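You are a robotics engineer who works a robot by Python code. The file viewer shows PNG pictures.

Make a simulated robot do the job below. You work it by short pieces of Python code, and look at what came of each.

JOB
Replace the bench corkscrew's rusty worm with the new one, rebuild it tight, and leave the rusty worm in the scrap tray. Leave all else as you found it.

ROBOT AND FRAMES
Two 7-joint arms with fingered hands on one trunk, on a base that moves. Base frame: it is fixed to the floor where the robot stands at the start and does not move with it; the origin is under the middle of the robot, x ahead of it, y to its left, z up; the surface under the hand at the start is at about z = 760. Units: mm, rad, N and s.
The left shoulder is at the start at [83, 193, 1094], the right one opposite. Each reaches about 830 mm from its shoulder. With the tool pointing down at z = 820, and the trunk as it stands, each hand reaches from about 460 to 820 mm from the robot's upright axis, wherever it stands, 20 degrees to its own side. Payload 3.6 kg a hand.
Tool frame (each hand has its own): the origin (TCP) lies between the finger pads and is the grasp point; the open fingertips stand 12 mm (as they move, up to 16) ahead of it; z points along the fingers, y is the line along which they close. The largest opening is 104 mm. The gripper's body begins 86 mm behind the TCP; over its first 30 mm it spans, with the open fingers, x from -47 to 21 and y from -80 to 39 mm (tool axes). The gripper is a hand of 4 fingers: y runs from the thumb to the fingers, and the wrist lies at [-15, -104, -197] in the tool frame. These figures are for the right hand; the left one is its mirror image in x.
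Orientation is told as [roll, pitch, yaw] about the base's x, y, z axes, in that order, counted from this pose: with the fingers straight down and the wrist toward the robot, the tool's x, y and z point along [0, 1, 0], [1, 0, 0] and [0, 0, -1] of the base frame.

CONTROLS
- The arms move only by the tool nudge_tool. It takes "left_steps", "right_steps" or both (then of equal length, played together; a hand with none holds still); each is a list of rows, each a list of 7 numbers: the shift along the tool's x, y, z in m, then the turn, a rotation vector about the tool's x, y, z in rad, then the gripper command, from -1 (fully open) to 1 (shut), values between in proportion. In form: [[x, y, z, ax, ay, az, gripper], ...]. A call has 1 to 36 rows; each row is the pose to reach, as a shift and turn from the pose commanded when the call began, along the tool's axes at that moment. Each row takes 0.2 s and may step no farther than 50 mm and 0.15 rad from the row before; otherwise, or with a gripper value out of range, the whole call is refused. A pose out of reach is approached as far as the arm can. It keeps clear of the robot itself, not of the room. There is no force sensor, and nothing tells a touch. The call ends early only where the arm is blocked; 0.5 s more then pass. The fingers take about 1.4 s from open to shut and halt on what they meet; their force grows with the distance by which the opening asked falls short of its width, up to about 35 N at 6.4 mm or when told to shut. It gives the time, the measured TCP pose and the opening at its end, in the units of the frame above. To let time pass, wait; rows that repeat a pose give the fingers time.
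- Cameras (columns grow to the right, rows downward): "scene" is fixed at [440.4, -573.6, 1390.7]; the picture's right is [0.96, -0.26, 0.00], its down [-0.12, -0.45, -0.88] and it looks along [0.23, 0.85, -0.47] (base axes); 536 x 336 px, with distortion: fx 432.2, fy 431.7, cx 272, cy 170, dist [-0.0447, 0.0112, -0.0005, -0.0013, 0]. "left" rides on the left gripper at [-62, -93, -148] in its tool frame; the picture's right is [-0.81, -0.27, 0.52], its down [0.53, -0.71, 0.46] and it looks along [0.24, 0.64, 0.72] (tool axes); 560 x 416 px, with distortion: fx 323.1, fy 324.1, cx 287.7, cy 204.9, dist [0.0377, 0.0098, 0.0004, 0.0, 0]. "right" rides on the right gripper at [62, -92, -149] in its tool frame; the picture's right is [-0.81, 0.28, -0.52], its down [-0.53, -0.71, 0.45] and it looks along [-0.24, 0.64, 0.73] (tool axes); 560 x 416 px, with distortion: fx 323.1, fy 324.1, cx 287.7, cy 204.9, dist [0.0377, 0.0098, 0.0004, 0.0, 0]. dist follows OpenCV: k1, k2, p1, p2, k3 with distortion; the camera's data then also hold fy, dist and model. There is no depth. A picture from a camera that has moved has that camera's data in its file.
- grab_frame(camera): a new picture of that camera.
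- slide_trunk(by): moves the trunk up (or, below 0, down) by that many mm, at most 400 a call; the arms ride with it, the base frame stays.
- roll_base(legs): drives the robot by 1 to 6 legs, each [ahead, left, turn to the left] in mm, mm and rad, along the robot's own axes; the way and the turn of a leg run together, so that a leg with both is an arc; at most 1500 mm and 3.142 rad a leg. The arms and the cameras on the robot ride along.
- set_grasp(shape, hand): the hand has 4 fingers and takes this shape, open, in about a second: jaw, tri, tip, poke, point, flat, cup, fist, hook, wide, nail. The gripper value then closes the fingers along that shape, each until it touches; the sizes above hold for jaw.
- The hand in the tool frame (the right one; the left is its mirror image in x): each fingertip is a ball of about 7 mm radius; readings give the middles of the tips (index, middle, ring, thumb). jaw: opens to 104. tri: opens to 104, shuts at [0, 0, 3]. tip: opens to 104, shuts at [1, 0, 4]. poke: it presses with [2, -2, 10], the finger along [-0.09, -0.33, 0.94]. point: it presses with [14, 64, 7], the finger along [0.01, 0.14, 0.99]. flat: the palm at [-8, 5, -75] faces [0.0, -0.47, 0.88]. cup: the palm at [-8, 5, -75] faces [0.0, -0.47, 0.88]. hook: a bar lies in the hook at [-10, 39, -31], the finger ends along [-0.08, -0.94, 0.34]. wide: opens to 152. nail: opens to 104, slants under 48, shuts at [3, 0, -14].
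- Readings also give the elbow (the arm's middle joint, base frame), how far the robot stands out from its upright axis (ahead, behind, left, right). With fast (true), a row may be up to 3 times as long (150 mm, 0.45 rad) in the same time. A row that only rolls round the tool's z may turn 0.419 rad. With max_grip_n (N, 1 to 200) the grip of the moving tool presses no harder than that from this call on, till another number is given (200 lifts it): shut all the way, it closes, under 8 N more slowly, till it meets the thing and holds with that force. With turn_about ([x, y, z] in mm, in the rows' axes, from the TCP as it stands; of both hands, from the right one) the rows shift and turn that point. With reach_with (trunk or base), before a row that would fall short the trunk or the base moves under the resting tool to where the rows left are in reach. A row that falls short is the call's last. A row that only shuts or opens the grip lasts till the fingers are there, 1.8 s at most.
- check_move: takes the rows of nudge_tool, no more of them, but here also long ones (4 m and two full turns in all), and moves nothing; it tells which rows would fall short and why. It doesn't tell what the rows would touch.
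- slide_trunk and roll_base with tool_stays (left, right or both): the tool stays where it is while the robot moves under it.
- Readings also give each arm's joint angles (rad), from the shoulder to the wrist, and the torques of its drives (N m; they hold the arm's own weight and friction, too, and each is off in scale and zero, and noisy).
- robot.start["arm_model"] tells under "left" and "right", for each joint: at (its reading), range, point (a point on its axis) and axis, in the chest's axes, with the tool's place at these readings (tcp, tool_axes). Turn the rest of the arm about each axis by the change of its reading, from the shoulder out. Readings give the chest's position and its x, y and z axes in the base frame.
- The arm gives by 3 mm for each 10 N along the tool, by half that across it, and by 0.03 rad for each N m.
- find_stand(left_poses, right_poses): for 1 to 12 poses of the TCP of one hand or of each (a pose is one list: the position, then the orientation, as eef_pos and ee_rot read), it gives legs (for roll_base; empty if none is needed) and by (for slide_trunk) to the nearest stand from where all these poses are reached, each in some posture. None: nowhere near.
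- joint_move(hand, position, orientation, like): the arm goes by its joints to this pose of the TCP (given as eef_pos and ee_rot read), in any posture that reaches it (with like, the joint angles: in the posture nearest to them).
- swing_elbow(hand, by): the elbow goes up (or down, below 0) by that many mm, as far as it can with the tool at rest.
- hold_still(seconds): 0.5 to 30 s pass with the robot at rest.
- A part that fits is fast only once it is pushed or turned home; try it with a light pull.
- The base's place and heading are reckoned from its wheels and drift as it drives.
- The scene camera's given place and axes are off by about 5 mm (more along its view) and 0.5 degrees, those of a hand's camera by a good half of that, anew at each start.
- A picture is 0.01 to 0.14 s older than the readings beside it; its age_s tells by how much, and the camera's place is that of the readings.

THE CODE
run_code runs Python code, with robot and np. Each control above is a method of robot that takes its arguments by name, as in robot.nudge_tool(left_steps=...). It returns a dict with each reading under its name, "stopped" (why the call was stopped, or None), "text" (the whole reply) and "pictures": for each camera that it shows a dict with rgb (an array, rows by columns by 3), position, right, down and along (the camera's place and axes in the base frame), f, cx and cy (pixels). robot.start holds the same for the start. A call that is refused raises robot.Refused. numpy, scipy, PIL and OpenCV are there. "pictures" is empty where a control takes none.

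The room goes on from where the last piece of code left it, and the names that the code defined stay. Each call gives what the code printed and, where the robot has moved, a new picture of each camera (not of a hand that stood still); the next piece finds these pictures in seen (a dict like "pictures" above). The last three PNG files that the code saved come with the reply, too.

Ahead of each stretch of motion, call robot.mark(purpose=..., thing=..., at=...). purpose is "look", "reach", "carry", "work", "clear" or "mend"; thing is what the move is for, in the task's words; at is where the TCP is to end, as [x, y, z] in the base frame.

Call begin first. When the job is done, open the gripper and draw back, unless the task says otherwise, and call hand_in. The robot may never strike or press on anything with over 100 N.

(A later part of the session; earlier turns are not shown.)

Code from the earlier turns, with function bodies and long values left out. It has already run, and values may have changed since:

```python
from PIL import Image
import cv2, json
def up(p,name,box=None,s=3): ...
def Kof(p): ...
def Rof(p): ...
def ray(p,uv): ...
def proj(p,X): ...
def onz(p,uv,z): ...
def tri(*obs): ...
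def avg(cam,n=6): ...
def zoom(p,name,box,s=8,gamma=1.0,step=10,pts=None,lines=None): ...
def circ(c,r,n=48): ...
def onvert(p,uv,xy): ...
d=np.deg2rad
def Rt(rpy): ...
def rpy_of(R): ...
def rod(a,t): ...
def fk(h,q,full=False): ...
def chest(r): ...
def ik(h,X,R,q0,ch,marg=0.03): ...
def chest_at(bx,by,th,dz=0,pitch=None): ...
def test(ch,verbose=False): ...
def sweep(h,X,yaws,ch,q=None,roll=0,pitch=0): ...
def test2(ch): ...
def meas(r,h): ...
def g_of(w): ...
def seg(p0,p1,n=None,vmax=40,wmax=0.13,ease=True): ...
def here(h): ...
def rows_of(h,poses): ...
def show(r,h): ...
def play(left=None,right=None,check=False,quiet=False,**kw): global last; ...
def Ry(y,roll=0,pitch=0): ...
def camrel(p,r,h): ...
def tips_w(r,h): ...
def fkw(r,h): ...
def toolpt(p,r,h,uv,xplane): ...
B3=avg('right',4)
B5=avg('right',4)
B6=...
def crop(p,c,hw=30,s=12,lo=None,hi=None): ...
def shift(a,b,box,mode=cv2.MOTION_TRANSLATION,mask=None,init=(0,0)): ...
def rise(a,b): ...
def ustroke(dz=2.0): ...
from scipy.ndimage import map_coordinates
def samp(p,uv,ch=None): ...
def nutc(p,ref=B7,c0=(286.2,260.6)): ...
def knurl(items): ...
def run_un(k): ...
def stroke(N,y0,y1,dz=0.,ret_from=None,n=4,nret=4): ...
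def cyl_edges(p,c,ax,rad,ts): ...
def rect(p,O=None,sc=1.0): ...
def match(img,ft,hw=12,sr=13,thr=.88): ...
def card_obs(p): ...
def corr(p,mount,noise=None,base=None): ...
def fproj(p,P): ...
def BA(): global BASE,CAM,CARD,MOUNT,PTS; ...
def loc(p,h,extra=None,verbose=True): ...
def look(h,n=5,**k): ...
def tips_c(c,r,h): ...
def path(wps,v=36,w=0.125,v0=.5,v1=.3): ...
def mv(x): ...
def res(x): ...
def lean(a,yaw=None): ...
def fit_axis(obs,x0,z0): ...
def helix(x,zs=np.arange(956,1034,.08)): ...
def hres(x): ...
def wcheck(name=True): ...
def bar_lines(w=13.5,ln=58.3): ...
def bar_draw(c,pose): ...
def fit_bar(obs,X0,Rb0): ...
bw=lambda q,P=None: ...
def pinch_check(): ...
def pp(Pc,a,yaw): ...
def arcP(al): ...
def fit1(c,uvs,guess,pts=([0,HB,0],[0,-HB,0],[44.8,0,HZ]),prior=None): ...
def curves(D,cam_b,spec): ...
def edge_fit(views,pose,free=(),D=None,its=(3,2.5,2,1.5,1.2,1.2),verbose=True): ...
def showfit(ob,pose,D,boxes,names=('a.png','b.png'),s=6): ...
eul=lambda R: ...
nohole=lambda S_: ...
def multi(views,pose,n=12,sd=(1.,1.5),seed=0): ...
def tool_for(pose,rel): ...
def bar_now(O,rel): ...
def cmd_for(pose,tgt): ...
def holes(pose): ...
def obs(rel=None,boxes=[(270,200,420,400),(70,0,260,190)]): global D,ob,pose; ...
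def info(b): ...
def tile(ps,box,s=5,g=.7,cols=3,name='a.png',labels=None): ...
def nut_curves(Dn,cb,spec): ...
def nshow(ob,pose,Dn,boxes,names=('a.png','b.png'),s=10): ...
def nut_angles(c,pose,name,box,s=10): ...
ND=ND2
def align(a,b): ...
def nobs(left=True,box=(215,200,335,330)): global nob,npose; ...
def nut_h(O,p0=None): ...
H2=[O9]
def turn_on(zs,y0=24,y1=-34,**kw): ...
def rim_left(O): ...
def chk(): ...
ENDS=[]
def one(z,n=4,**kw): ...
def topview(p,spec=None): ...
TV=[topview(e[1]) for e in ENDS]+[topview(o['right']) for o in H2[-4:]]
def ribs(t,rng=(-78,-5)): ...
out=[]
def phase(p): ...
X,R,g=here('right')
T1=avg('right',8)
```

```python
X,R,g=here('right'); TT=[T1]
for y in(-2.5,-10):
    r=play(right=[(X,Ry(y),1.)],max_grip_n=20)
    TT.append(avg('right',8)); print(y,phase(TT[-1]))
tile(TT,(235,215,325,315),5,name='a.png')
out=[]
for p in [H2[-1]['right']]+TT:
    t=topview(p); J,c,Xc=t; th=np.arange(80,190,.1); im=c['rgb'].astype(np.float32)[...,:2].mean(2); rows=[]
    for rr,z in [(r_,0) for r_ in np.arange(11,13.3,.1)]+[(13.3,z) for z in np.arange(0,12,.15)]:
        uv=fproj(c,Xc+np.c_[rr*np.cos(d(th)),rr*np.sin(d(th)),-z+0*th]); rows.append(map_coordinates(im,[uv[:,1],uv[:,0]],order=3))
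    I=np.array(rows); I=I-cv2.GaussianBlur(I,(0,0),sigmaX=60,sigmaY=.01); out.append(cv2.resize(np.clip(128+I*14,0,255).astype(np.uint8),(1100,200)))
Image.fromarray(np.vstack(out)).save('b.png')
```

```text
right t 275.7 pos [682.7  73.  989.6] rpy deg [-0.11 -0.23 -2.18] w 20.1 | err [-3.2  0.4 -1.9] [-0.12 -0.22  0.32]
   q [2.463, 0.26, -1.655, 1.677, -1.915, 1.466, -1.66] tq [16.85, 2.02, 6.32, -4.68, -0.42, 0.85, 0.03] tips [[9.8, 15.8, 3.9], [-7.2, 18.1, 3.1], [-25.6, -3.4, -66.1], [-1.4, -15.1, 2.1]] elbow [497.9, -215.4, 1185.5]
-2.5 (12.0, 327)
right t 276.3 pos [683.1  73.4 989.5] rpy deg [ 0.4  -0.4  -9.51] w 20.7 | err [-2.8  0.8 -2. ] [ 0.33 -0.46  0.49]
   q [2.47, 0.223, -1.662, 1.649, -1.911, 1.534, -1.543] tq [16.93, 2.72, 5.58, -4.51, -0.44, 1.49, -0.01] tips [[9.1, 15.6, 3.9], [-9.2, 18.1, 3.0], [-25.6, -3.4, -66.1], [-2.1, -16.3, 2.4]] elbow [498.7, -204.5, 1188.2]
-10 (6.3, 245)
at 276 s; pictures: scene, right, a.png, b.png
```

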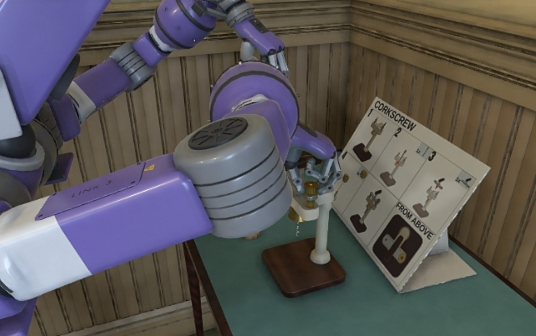

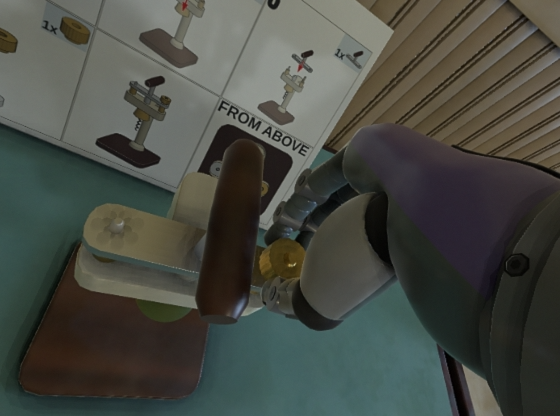

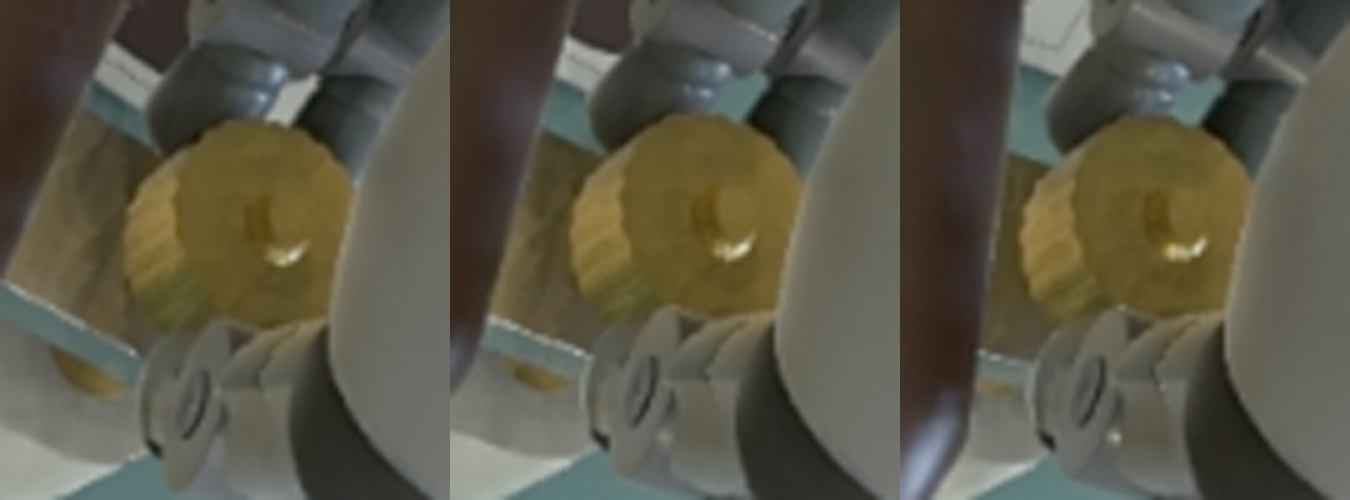

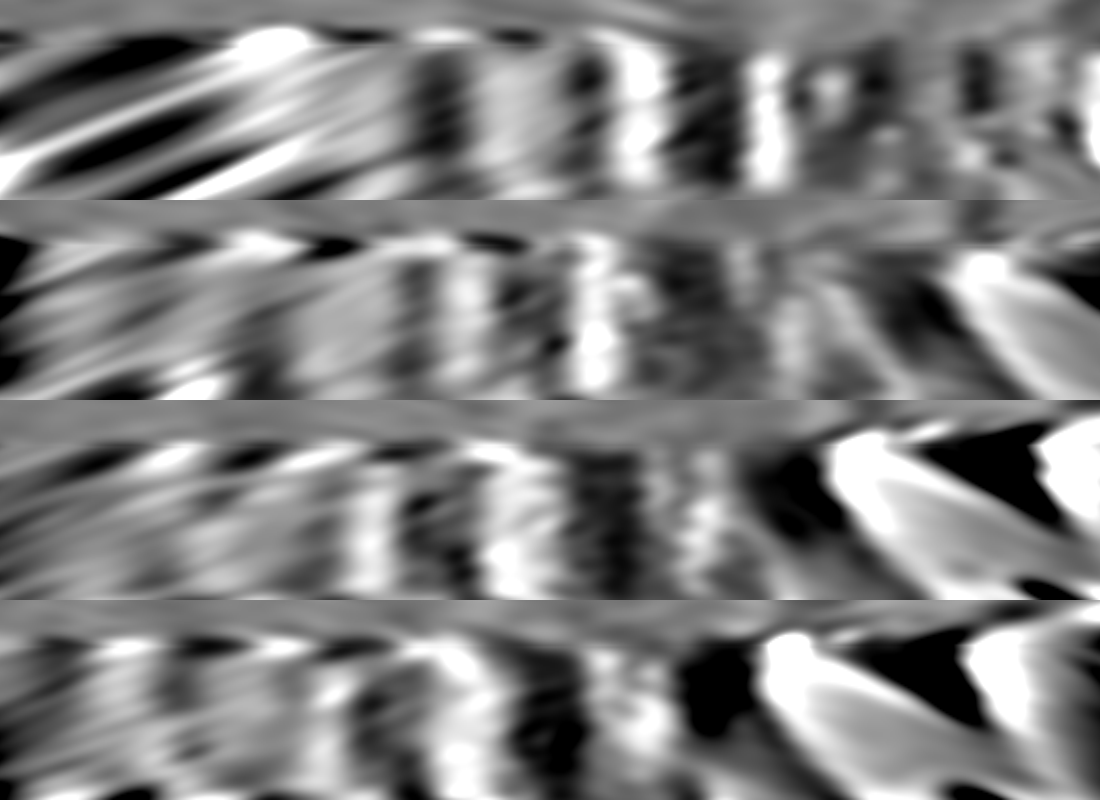

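```python
X,R,g=here('right')
r=play(right=[(X,Ry(y),1.) for y in(-19,-28,-34)],max_grip_n=20); ENDS.append((r,avg('right',6)))
r=play(right=stroke(np.array([685.9,72.6,991.5]),24,-34)[:6],max_grip_n=20)
O=chk(); print([phase(o['right']) for o in H2[-3:]])
tile([e[1] for e in ENDS[-2:]]+[B3],(235,215,325,315),5,name='b.png')
```

```text
right t 277.3 pos [685.   74.2 990.6] rpy deg [  0.34   0.   -33.35] w 19.6 | err [-0.9  1.6 -0.9] [ 0.29 -0.19  0.65]
   q [2.477, 0.077, -1.681, 1.475, -1.843, 1.754, -1.227] tq [16.82, 2.26, 5.97, -4.48, -0.09, 1.95, 0.07] tips [[9.1, 15.6, 3.9], [-9.2, 18.1, 3.0], [-25.6, -3.4, -66.1], [-2.8, -16.7, 2.6]] elbow [504.9, -161.3, 1194.9]
right t 280.8 pos [685.2  70.3 989. ] rpy deg [-0.11 -0.11 23.61] w 19.4 | err [-0.7 -2.3 -2.5] [-0.06 -0.15 -0.39]
   q [2.402, 0.389, -1.592, 1.71, -1.861, 1.227, -2.149] tq [17.2, -1.03, 8.23, -2.88, 0.05, -0.65, 0.03] tips [[9.6, 16.0, 3.5], [-9.0, 16.4, 2.3], [-25.4, -6.6, -60.5], [0.7, -17.0, 2.4]] elbow [495.4, -254.9, 1168.3]
rim [996.95, 996.76, 996.27, 995.74, 995.12, 994.52, 994.19, 994.0, 993.48, 993.54, 993.44, 993.52]
[(2.0, 446), (9.0, 437), (8.8, 530)]
at 281 s; pictures: scene, right, a.png, b.png
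```

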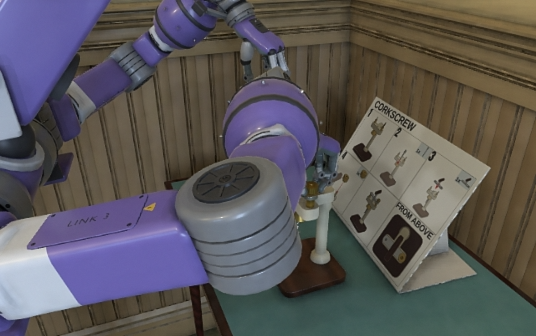

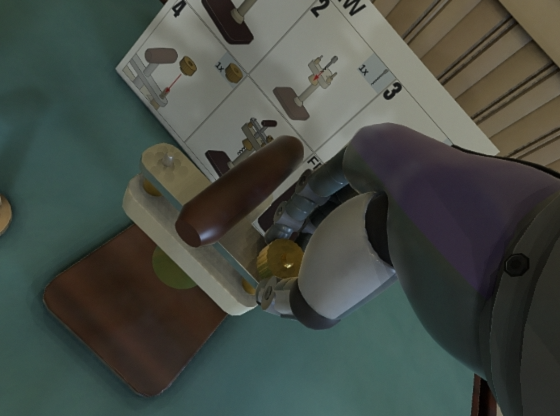

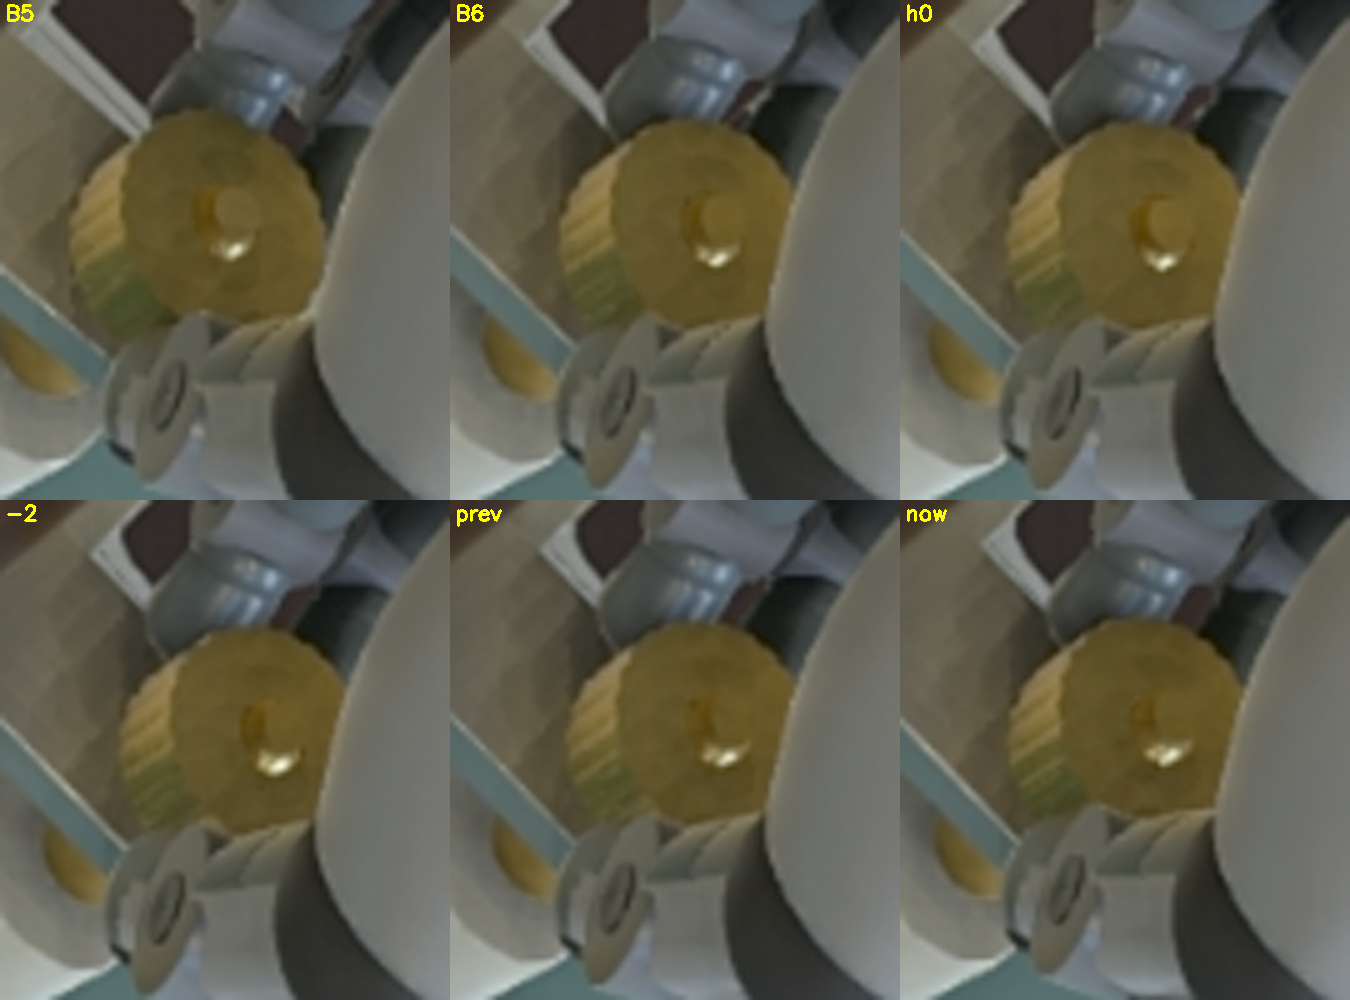

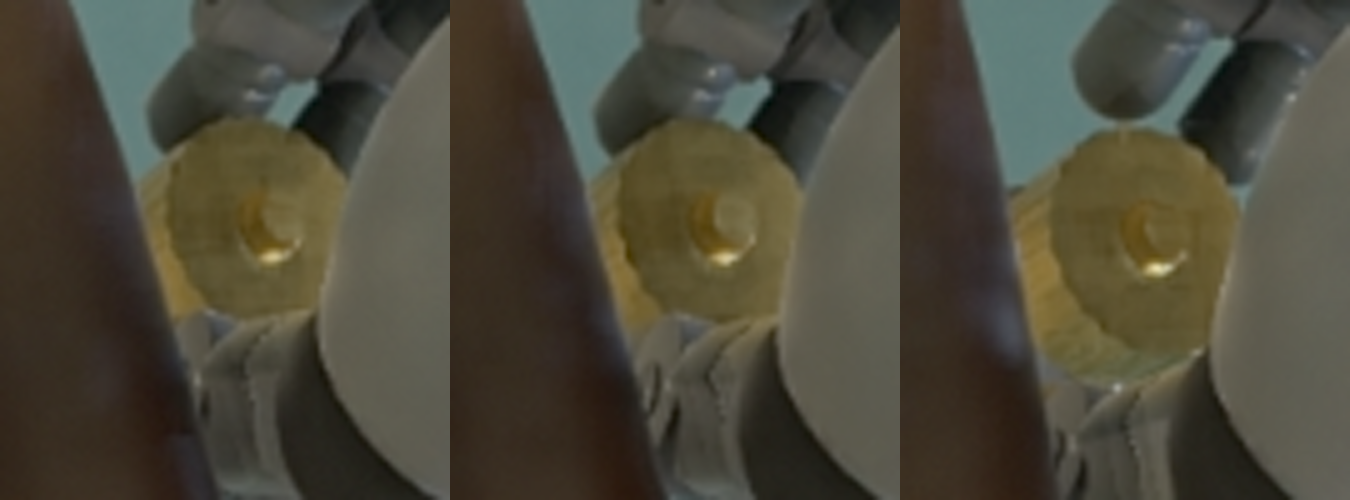

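```python
X,R,g=here('right'); TT=[H2[-1]['right']]
for y in(16.5,9,1.5):
    r=play(right=[(X,Ry(y),1.)],max_grip_n=20)
    TT.append(avg('right',8)); print(y,phase(TT[-1]))
def strips(ps,name='b.png'):
    out=[]
    for p in ps:
        t=topview(p); J,c,Xc=t; th=np.arange(80,190,.1); im=c['rgb'].astype(np.float32)[...,:2].mean(2); rows=[]
        for rr,z in [(r_,0) for r_ in np.arange(11,13.3,.1)]+[(13.3,z) for z in np.arange(0,12,.15)]:
            uv=fproj(c,Xc+np.c_[rr*np.cos(d(th)),rr*np.sin(d(th)),-z+0*th]); rows.append(map_coordinates(im,[uv[:,1],uv[:,0]],order=3))
        I=np.array(rows); I=I-cv2.GaussianBlur(I,(0,0),sigmaX=60,sigmaY=.01); out.append(cv2.resize(np.clip(128+I*14,0,255).astype(np.uint8),(1100,200)))
    Image.fromarray(np.vstack(out)).save(name)
strips(TT); tile(TT,(235,215,325,315),4,cols=4,name='a.png')
```

```text
right t 281.5 pos [684.   72.6 990.2] rpy deg [ 0.06 -0.29 16.44] w 17.8 | err [-1.9  0.  -1.3] [ 0.14 -0.26 -0.06]
   q [2.416, 0.361, -1.606, 1.717, -1.897, 1.292, -1.995] tq [17.17, -0.58, 7.63, -2.79, -0.03, -0.03, 0.03] tips [[10.9, 16.1, 4.2], [-8.9, 16.7, 4.2], [-25.0, -6.2, -63.6], [-0.5, -17.4, 2.4]] elbow [497.2, -244.6, 1174.1]
16.5 (7.7, 411)
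right t 282.3 pos [682.6  73.1 990.4] rpy deg [0.11 0.   9.11] w 16.9 | err [-3.3  0.5 -1.1] [0.11 0.02 0.11]
   q [2.431, 0.323, -1.618, 1.703, -1.913, 1.365, -1.862] tq [16.88, 0.75, 7.94, -3.99, -0.29, 0.56, 0.05] tips [[10.1, 14.6, 3.9], [-8.9, 16.7, 4.2], [-25.6, -4.4, -65.3], [-3.3, -17.0, 1.4]] elbow [501.1, -235.6, 1174.5]
9 (9.2, 353)
right t 283.1 pos [683.9  73.5 989.9] rpy deg [ 0.06 -0.23  2.01] w 17.1 | err [-2.   0.9 -1.6] [ 0.06 -0.23  0.51]
   q [2.442, 0.284, -1.63, 1.688, -1.925, 1.436, -1.737] tq [16.38, 2.06, 6.78, -3.5, -0.27, 0.78, 0.13] tips [[10.5, 14.3, 4.5], [-9.5, 16.5, 4.4], [-25.6, -4.4, -65.3], [-3.6, -15.9, 2.4]] elbow [501.3, -224.4, 1183.2]
1.5 (5.7, 196)
at 283 s; pictures: scene, right, b.png, a.png
```

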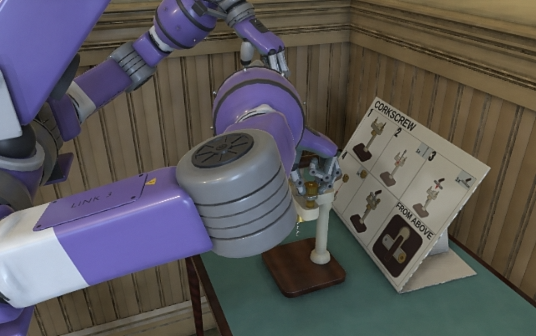

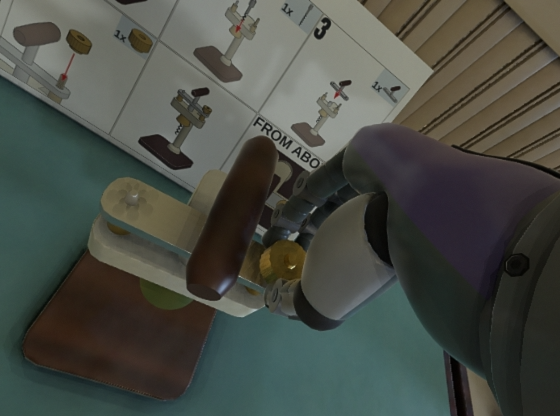

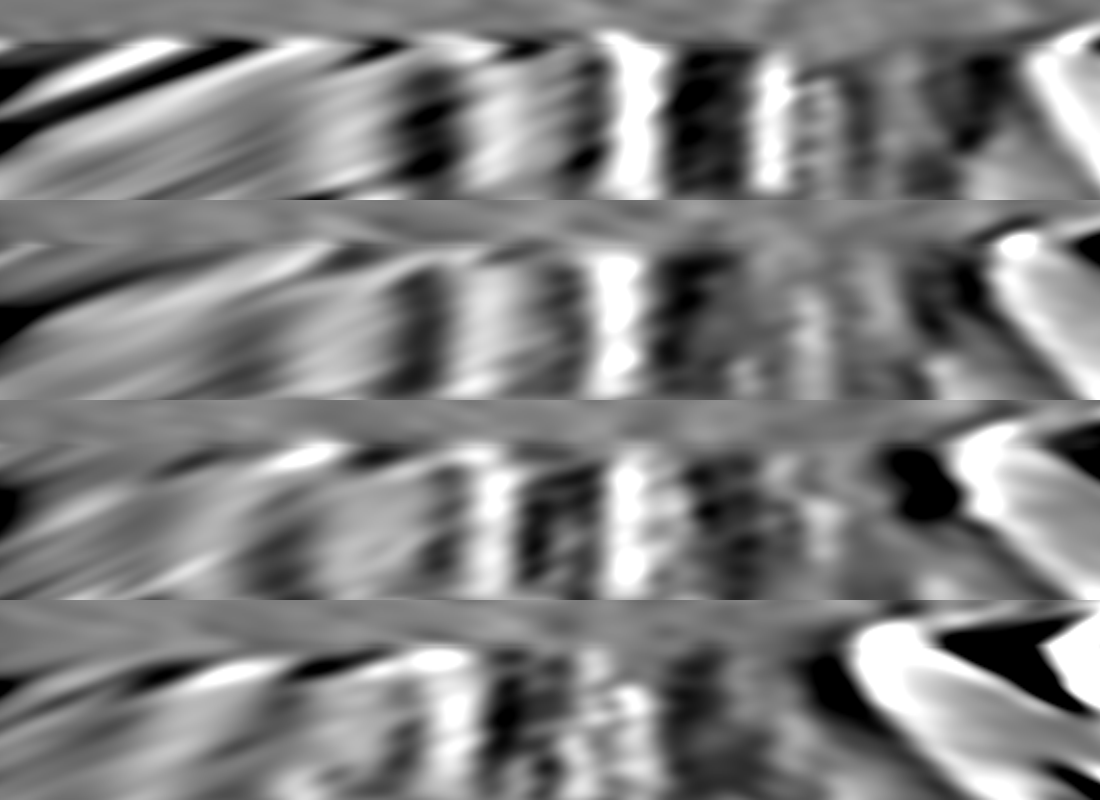

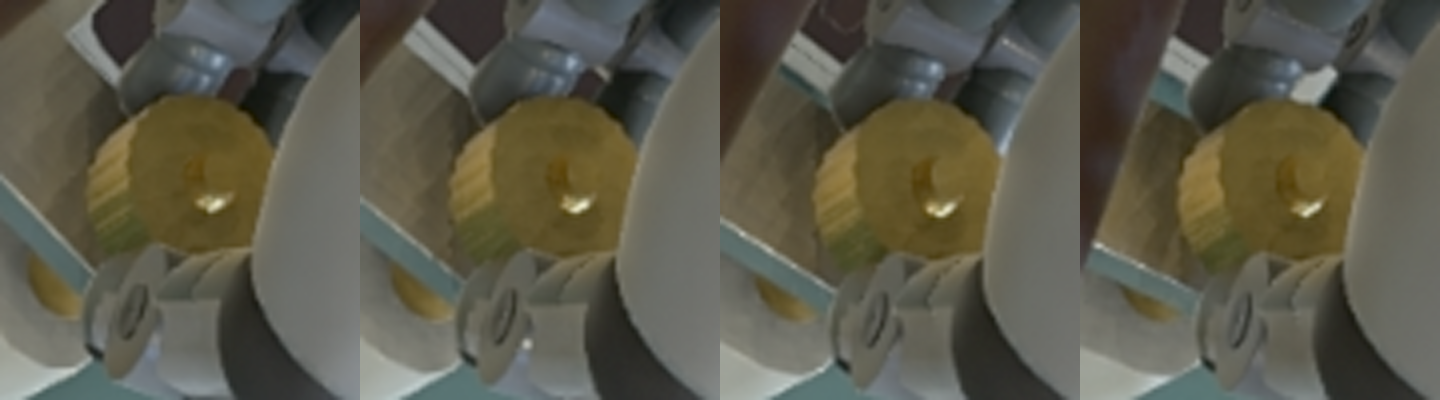

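```python
X,R,g=here('right')
for ys in((-2,-6),(-13.5,)):
    r=play(right=[(X,Ry(y),1.) for y in ys],max_grip_n=30)
    TT.append(avg('right',8)); print(ys,phase(TT[-1]))
strips(TT[-4:]+[B3]); tile(TT[-4:],(235,215,325,315),4,cols=4,name='a.png')
```

```text
right t 284.1 pos [683.6  71.9 989.6] rpy deg [ 0.11 -0.52 -5.04] w 15.2 | err [-2.3 -0.7 -1.9] [ 0.06 -0.52  0.96]
   q [2.452, 0.248, -1.641, 1.67, -1.929, 1.506, -1.616] tq [16.17, 1.33, 7.64, -4.2, -0.08, 0.7, 0.15] tips [[10.9, 15.0, 4.1], [-11.0, 15.9, 3.3], [-25.6, -4.4, -65.3], [-4.0, -15.4, 1.2]] elbow [503.4, -213.8, 1183.5]
(-2, -6) (7.1, 223)
right t 284.8 pos [683.6  71.4 989.3] rpy deg [  0.11  -0.17 -12.95] w 14.1 | err [-2.3 -1.2 -2.2] [ 0.07 -0.19  0.55]
   q [2.457, 0.204, -1.649, 1.63, -1.916, 1.585, -1.499] tq [16.81, 0.62, 7.37, -4.76, -0.48, 0.16, 0.25] tips [[13.0, 14.6, 4.7], [-9.3, 15.8, 2.7], [-25.6, -4.4, -65.3], [-4.0, -15.4, 1.2]] elbow [502.4, -195.7, 1186.0]
(-13.5,) (5.4, 99)
at 285 s; pictures: scene, right, b.png, a.png
```

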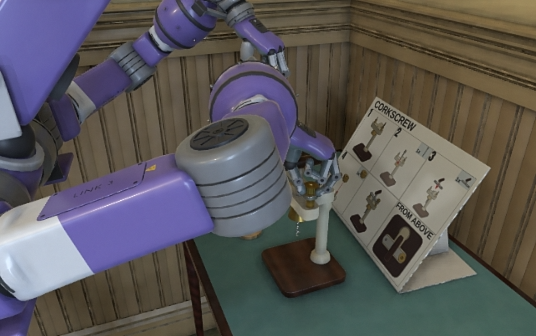

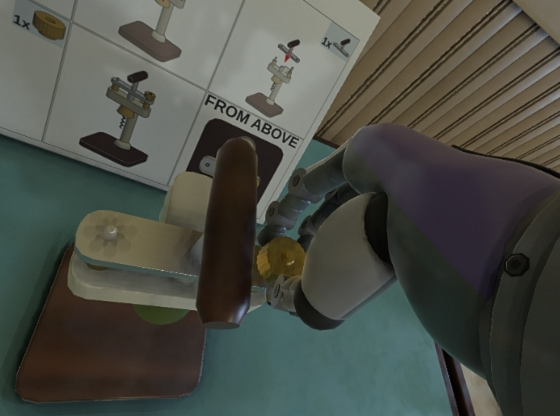

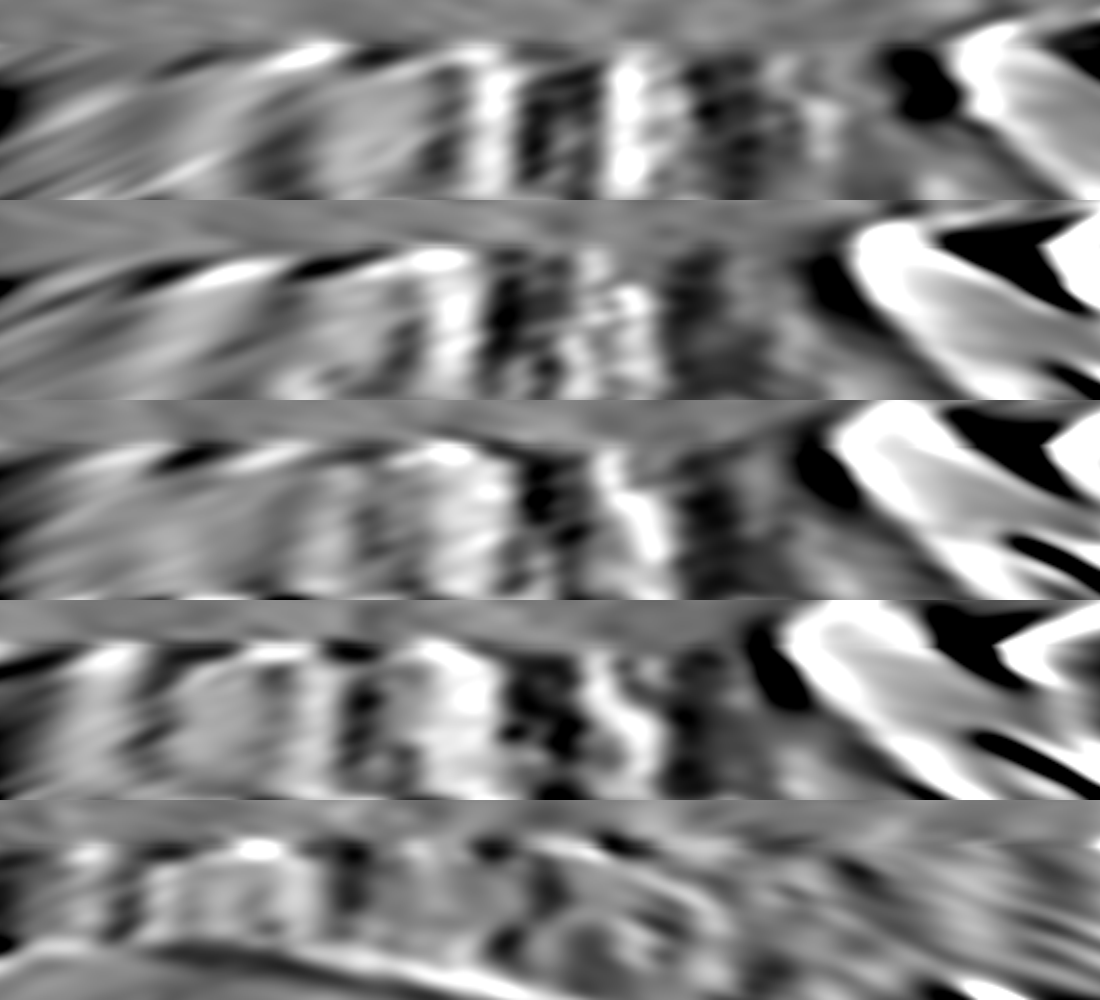

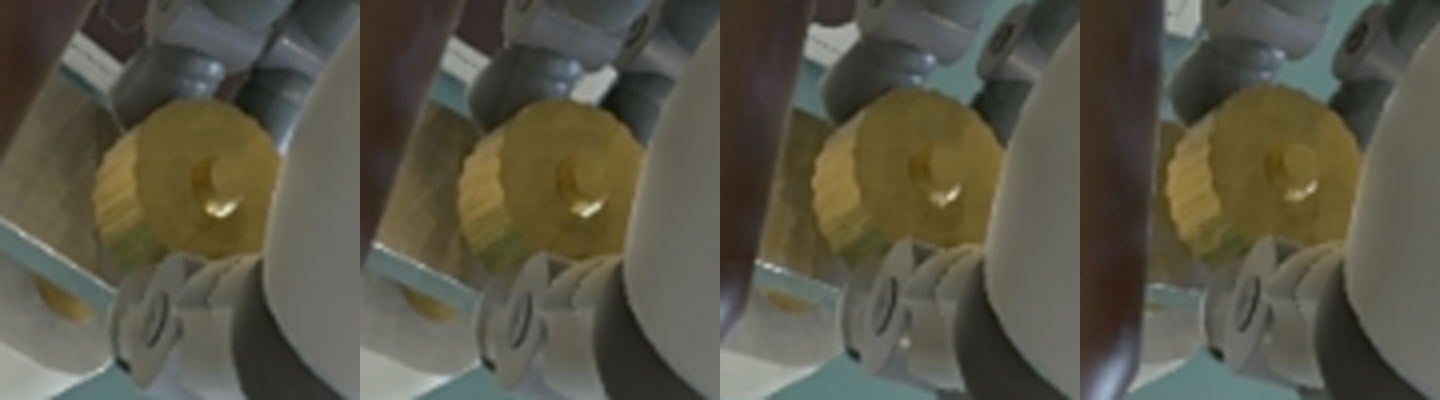

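```python
X,R,g=here('right')
L0={'left':avg('left',10)}; print('before',rim_left(L0))
r=play(right=[(X+[0,0,2],R,1.),(X+[0,0,4],R,1.)],max_grip_n=30)
L1={'left':avg('left',10)}; print('pulled',rim_left(L1))
T2=avg('right',8)
tile([TT[-1],T2],(235,215,325,315),5,cols=2,name='a.png'); tile([L0['left'],L1['left']],(370,62,445,127),8,cols=2,name='b.png')
```

```text
before 993.7421733160709
right t 285.6 pos [683.6  71.6 990. ] rpy deg [  0.06  -0.17 -12.95] w 14.1 | err [-2.3 -1.  -5.5] [ 0.02 -0.18  0.55]
   q [2.459, 0.204, -1.648, 1.63, -1.913, 1.585, -1.504] tq [19.41, 1.19, 9.31, -5.31, -1.16, 0.19, 0.35] tips [[13.0, 14.6, 4.7], [-9.3, 15.8, 2.7], [-25.6, -4.4, -65.3], [-4.0, -15.4, 1.2]] elbow [500.8, -200.2, 1190.1]
pulled 993.8947701577051
at 286 s; pictures: scene, a.png, b.png
```

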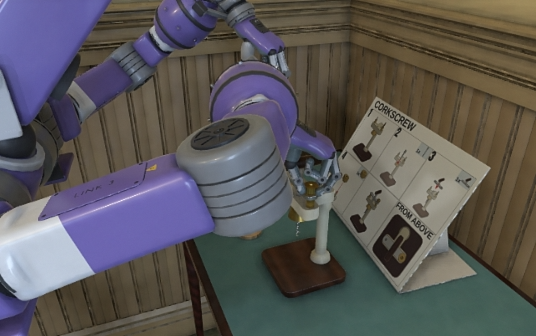

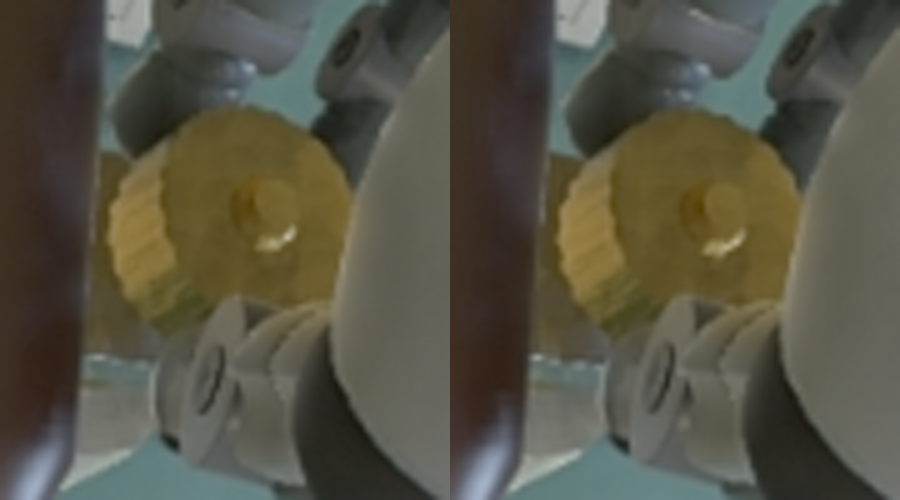

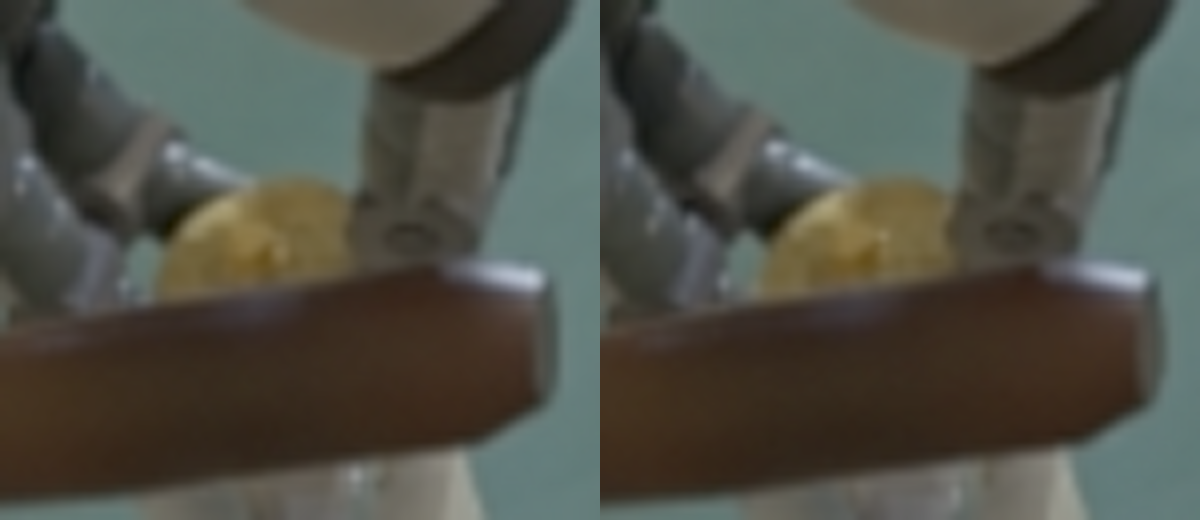

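```python
X,R,g=here('right'); go=g_of(38)
Xo=np.array([685.5,72.,991.5]); RP=np.array([615.,-95.,1075.])
rows=[(Xo,R,1.),(Xo,R,go)]+path([(Xo,R,go),(Xo+[0,-.5,18],R,go),(Xo+[-4,-14,45],Ry(-10),go),(Xo+[-35,-85,75],Ry(4),g_of(50)),(RP,Ry(18),g_of(60))],v=36,v0=.25)
for p in rows: print(p[0].round(1),round(p[2],2))
play(right=rows,check=True)
robot.mark(purpose='clear',thing='nut',at=[float(v) for v in RP])
r=play(right=rows)
F={h:look(h,n=8) for h in('left','right')}; FS=avg('scene',6)
print('rim',rim_left(F))
c=F['right']; u,v=fproj(c,np.array([[680,117,950.]]))[0].astype(int); print(u,v)
zoom(c,'a.png',(max(0,u-85),max(0,v-75),u+85,v+95),6,.7,step=0)
zoom(F['left'],'b.png',(320,60,520,400),3,.7,step=0)
zoom(FS,'c.png',(150,120,400,330),5,.7,step=0)
```

```text
[685.5  72.  991.5] 1.0
[685.5  72.  991.5] 0.26
[ 685.5   71.7 1004.6] 0.26
[ 684.    65.9 1025.8] 0.26
[ 676.3   44.5 1046.6] 0.24
[ 663.7   16.3 1059.1] 0.13
[ 650.3  -13.4 1066.6] 0.03
[ 637.9  -42.  1071. ] -0.05
[ 627.8  -65.3 1073.7] -0.1
[ 620.2  -83.  1074.8] -0.14
[ 615.  -95. 1075.] -0.17
11 rows: every row is in reach
right fingertips at the last pose, as now bent (base frame): [[622.0, -78.0, 1069.0], [630.0, -100.0, 1070.0], [617.0, -120.0, 1138.0], [600.0, -104.0, 1071.0]]
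right t 289.1 pos [ 612.6  -97.1 1072.3] rpy deg [-0.11  0.23 18.11] w 60.1 | err [-2.4 -2.1 -2.7] [-0.18  0.18  0.11]
   q [2.539, 0.909, -1.436, 2.068, -1.634, 1.429, -2.257] tq [13.77, -1.84, 7.31, -4.83, -0.36, -0.3, -0.02] tips [[9.1, 36.9, 4.2], [-7.9, 36.6, 4.6], [-25.0, -6.6, -55.1], [-0.2, -37.9, 2.2]] elbow [400.5, -394.4, 1183.6]
loc left 30 corr [ 0.53  0.12 -0.23  0.16  1.47  0.16] tcp [ 655.5   304.41 1110.52] [  0.02  -0.08 -45.04]
loc right 40 corr [ 0.84 -0.48 -0.27 -0.57  0.28 -0.24] tcp [ 610.45  -95.87 1072.38] [-0.19  0.1  18.11]
rim 993.348084263554
104 98
at 289 s; pictures: scene, right, a.png, b.png, c.png
```

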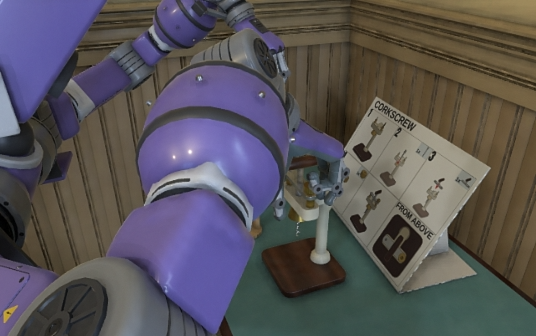

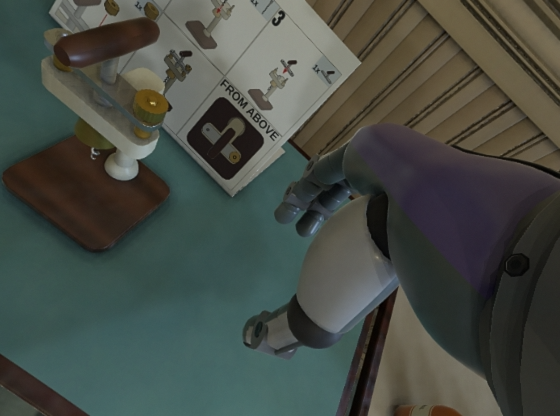

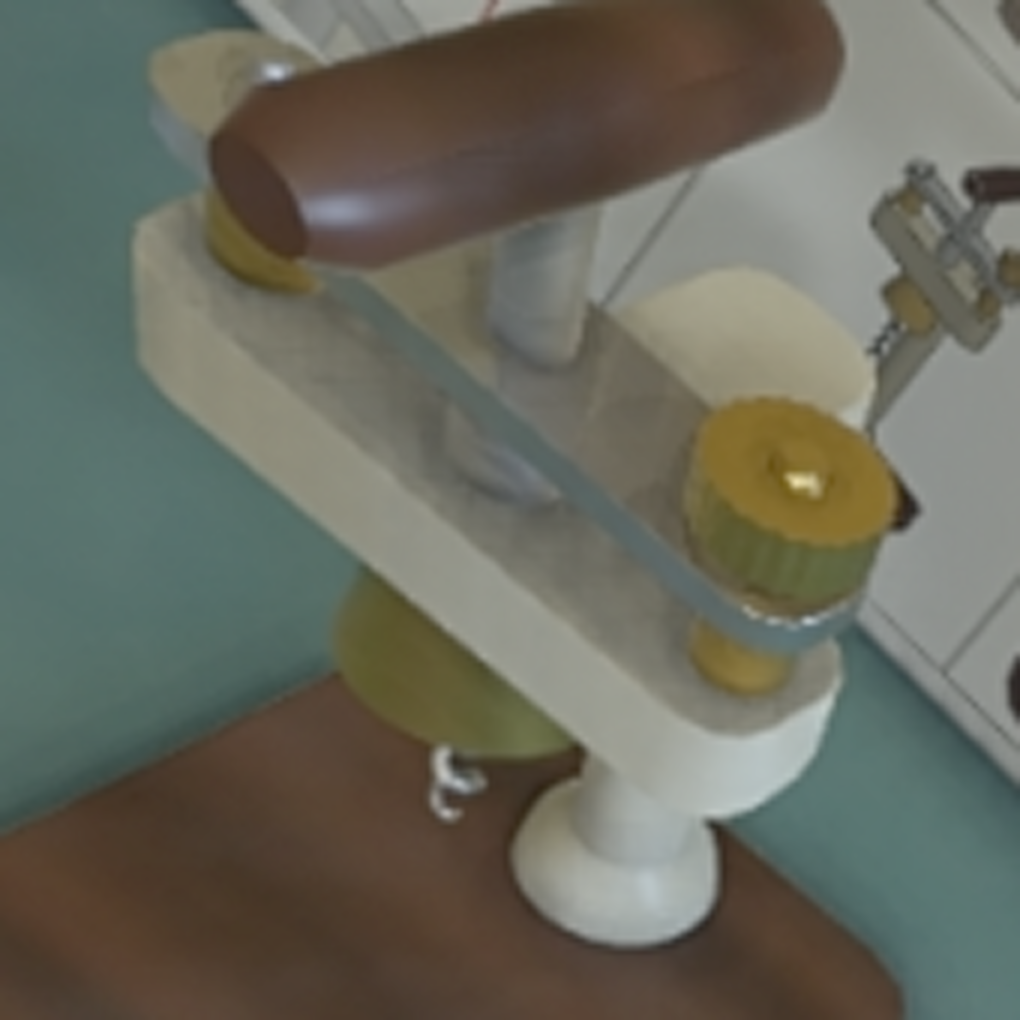

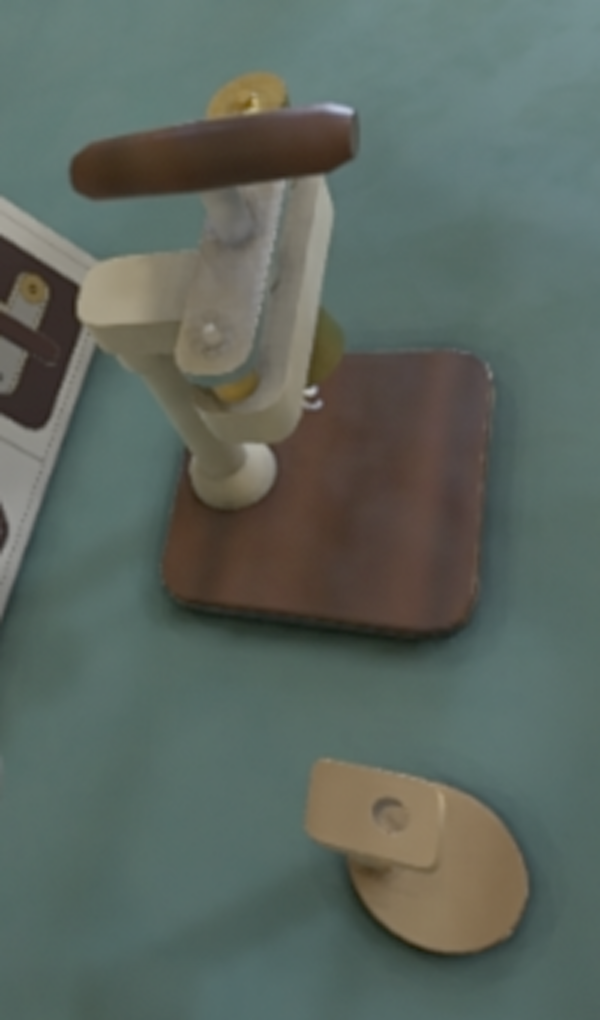

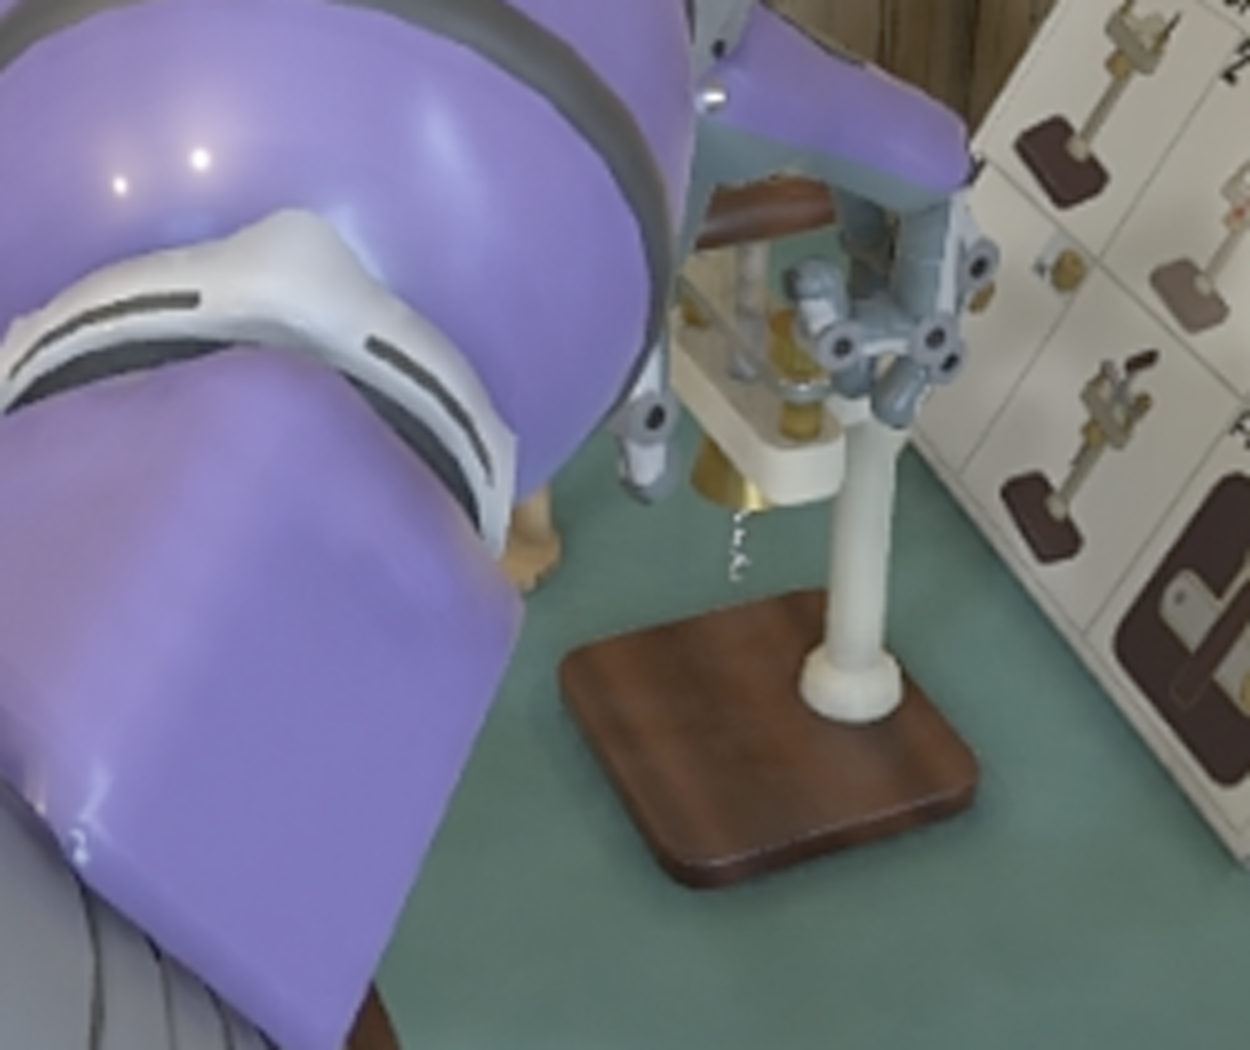

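Request:
hand_in()

```text
Handed in.
```

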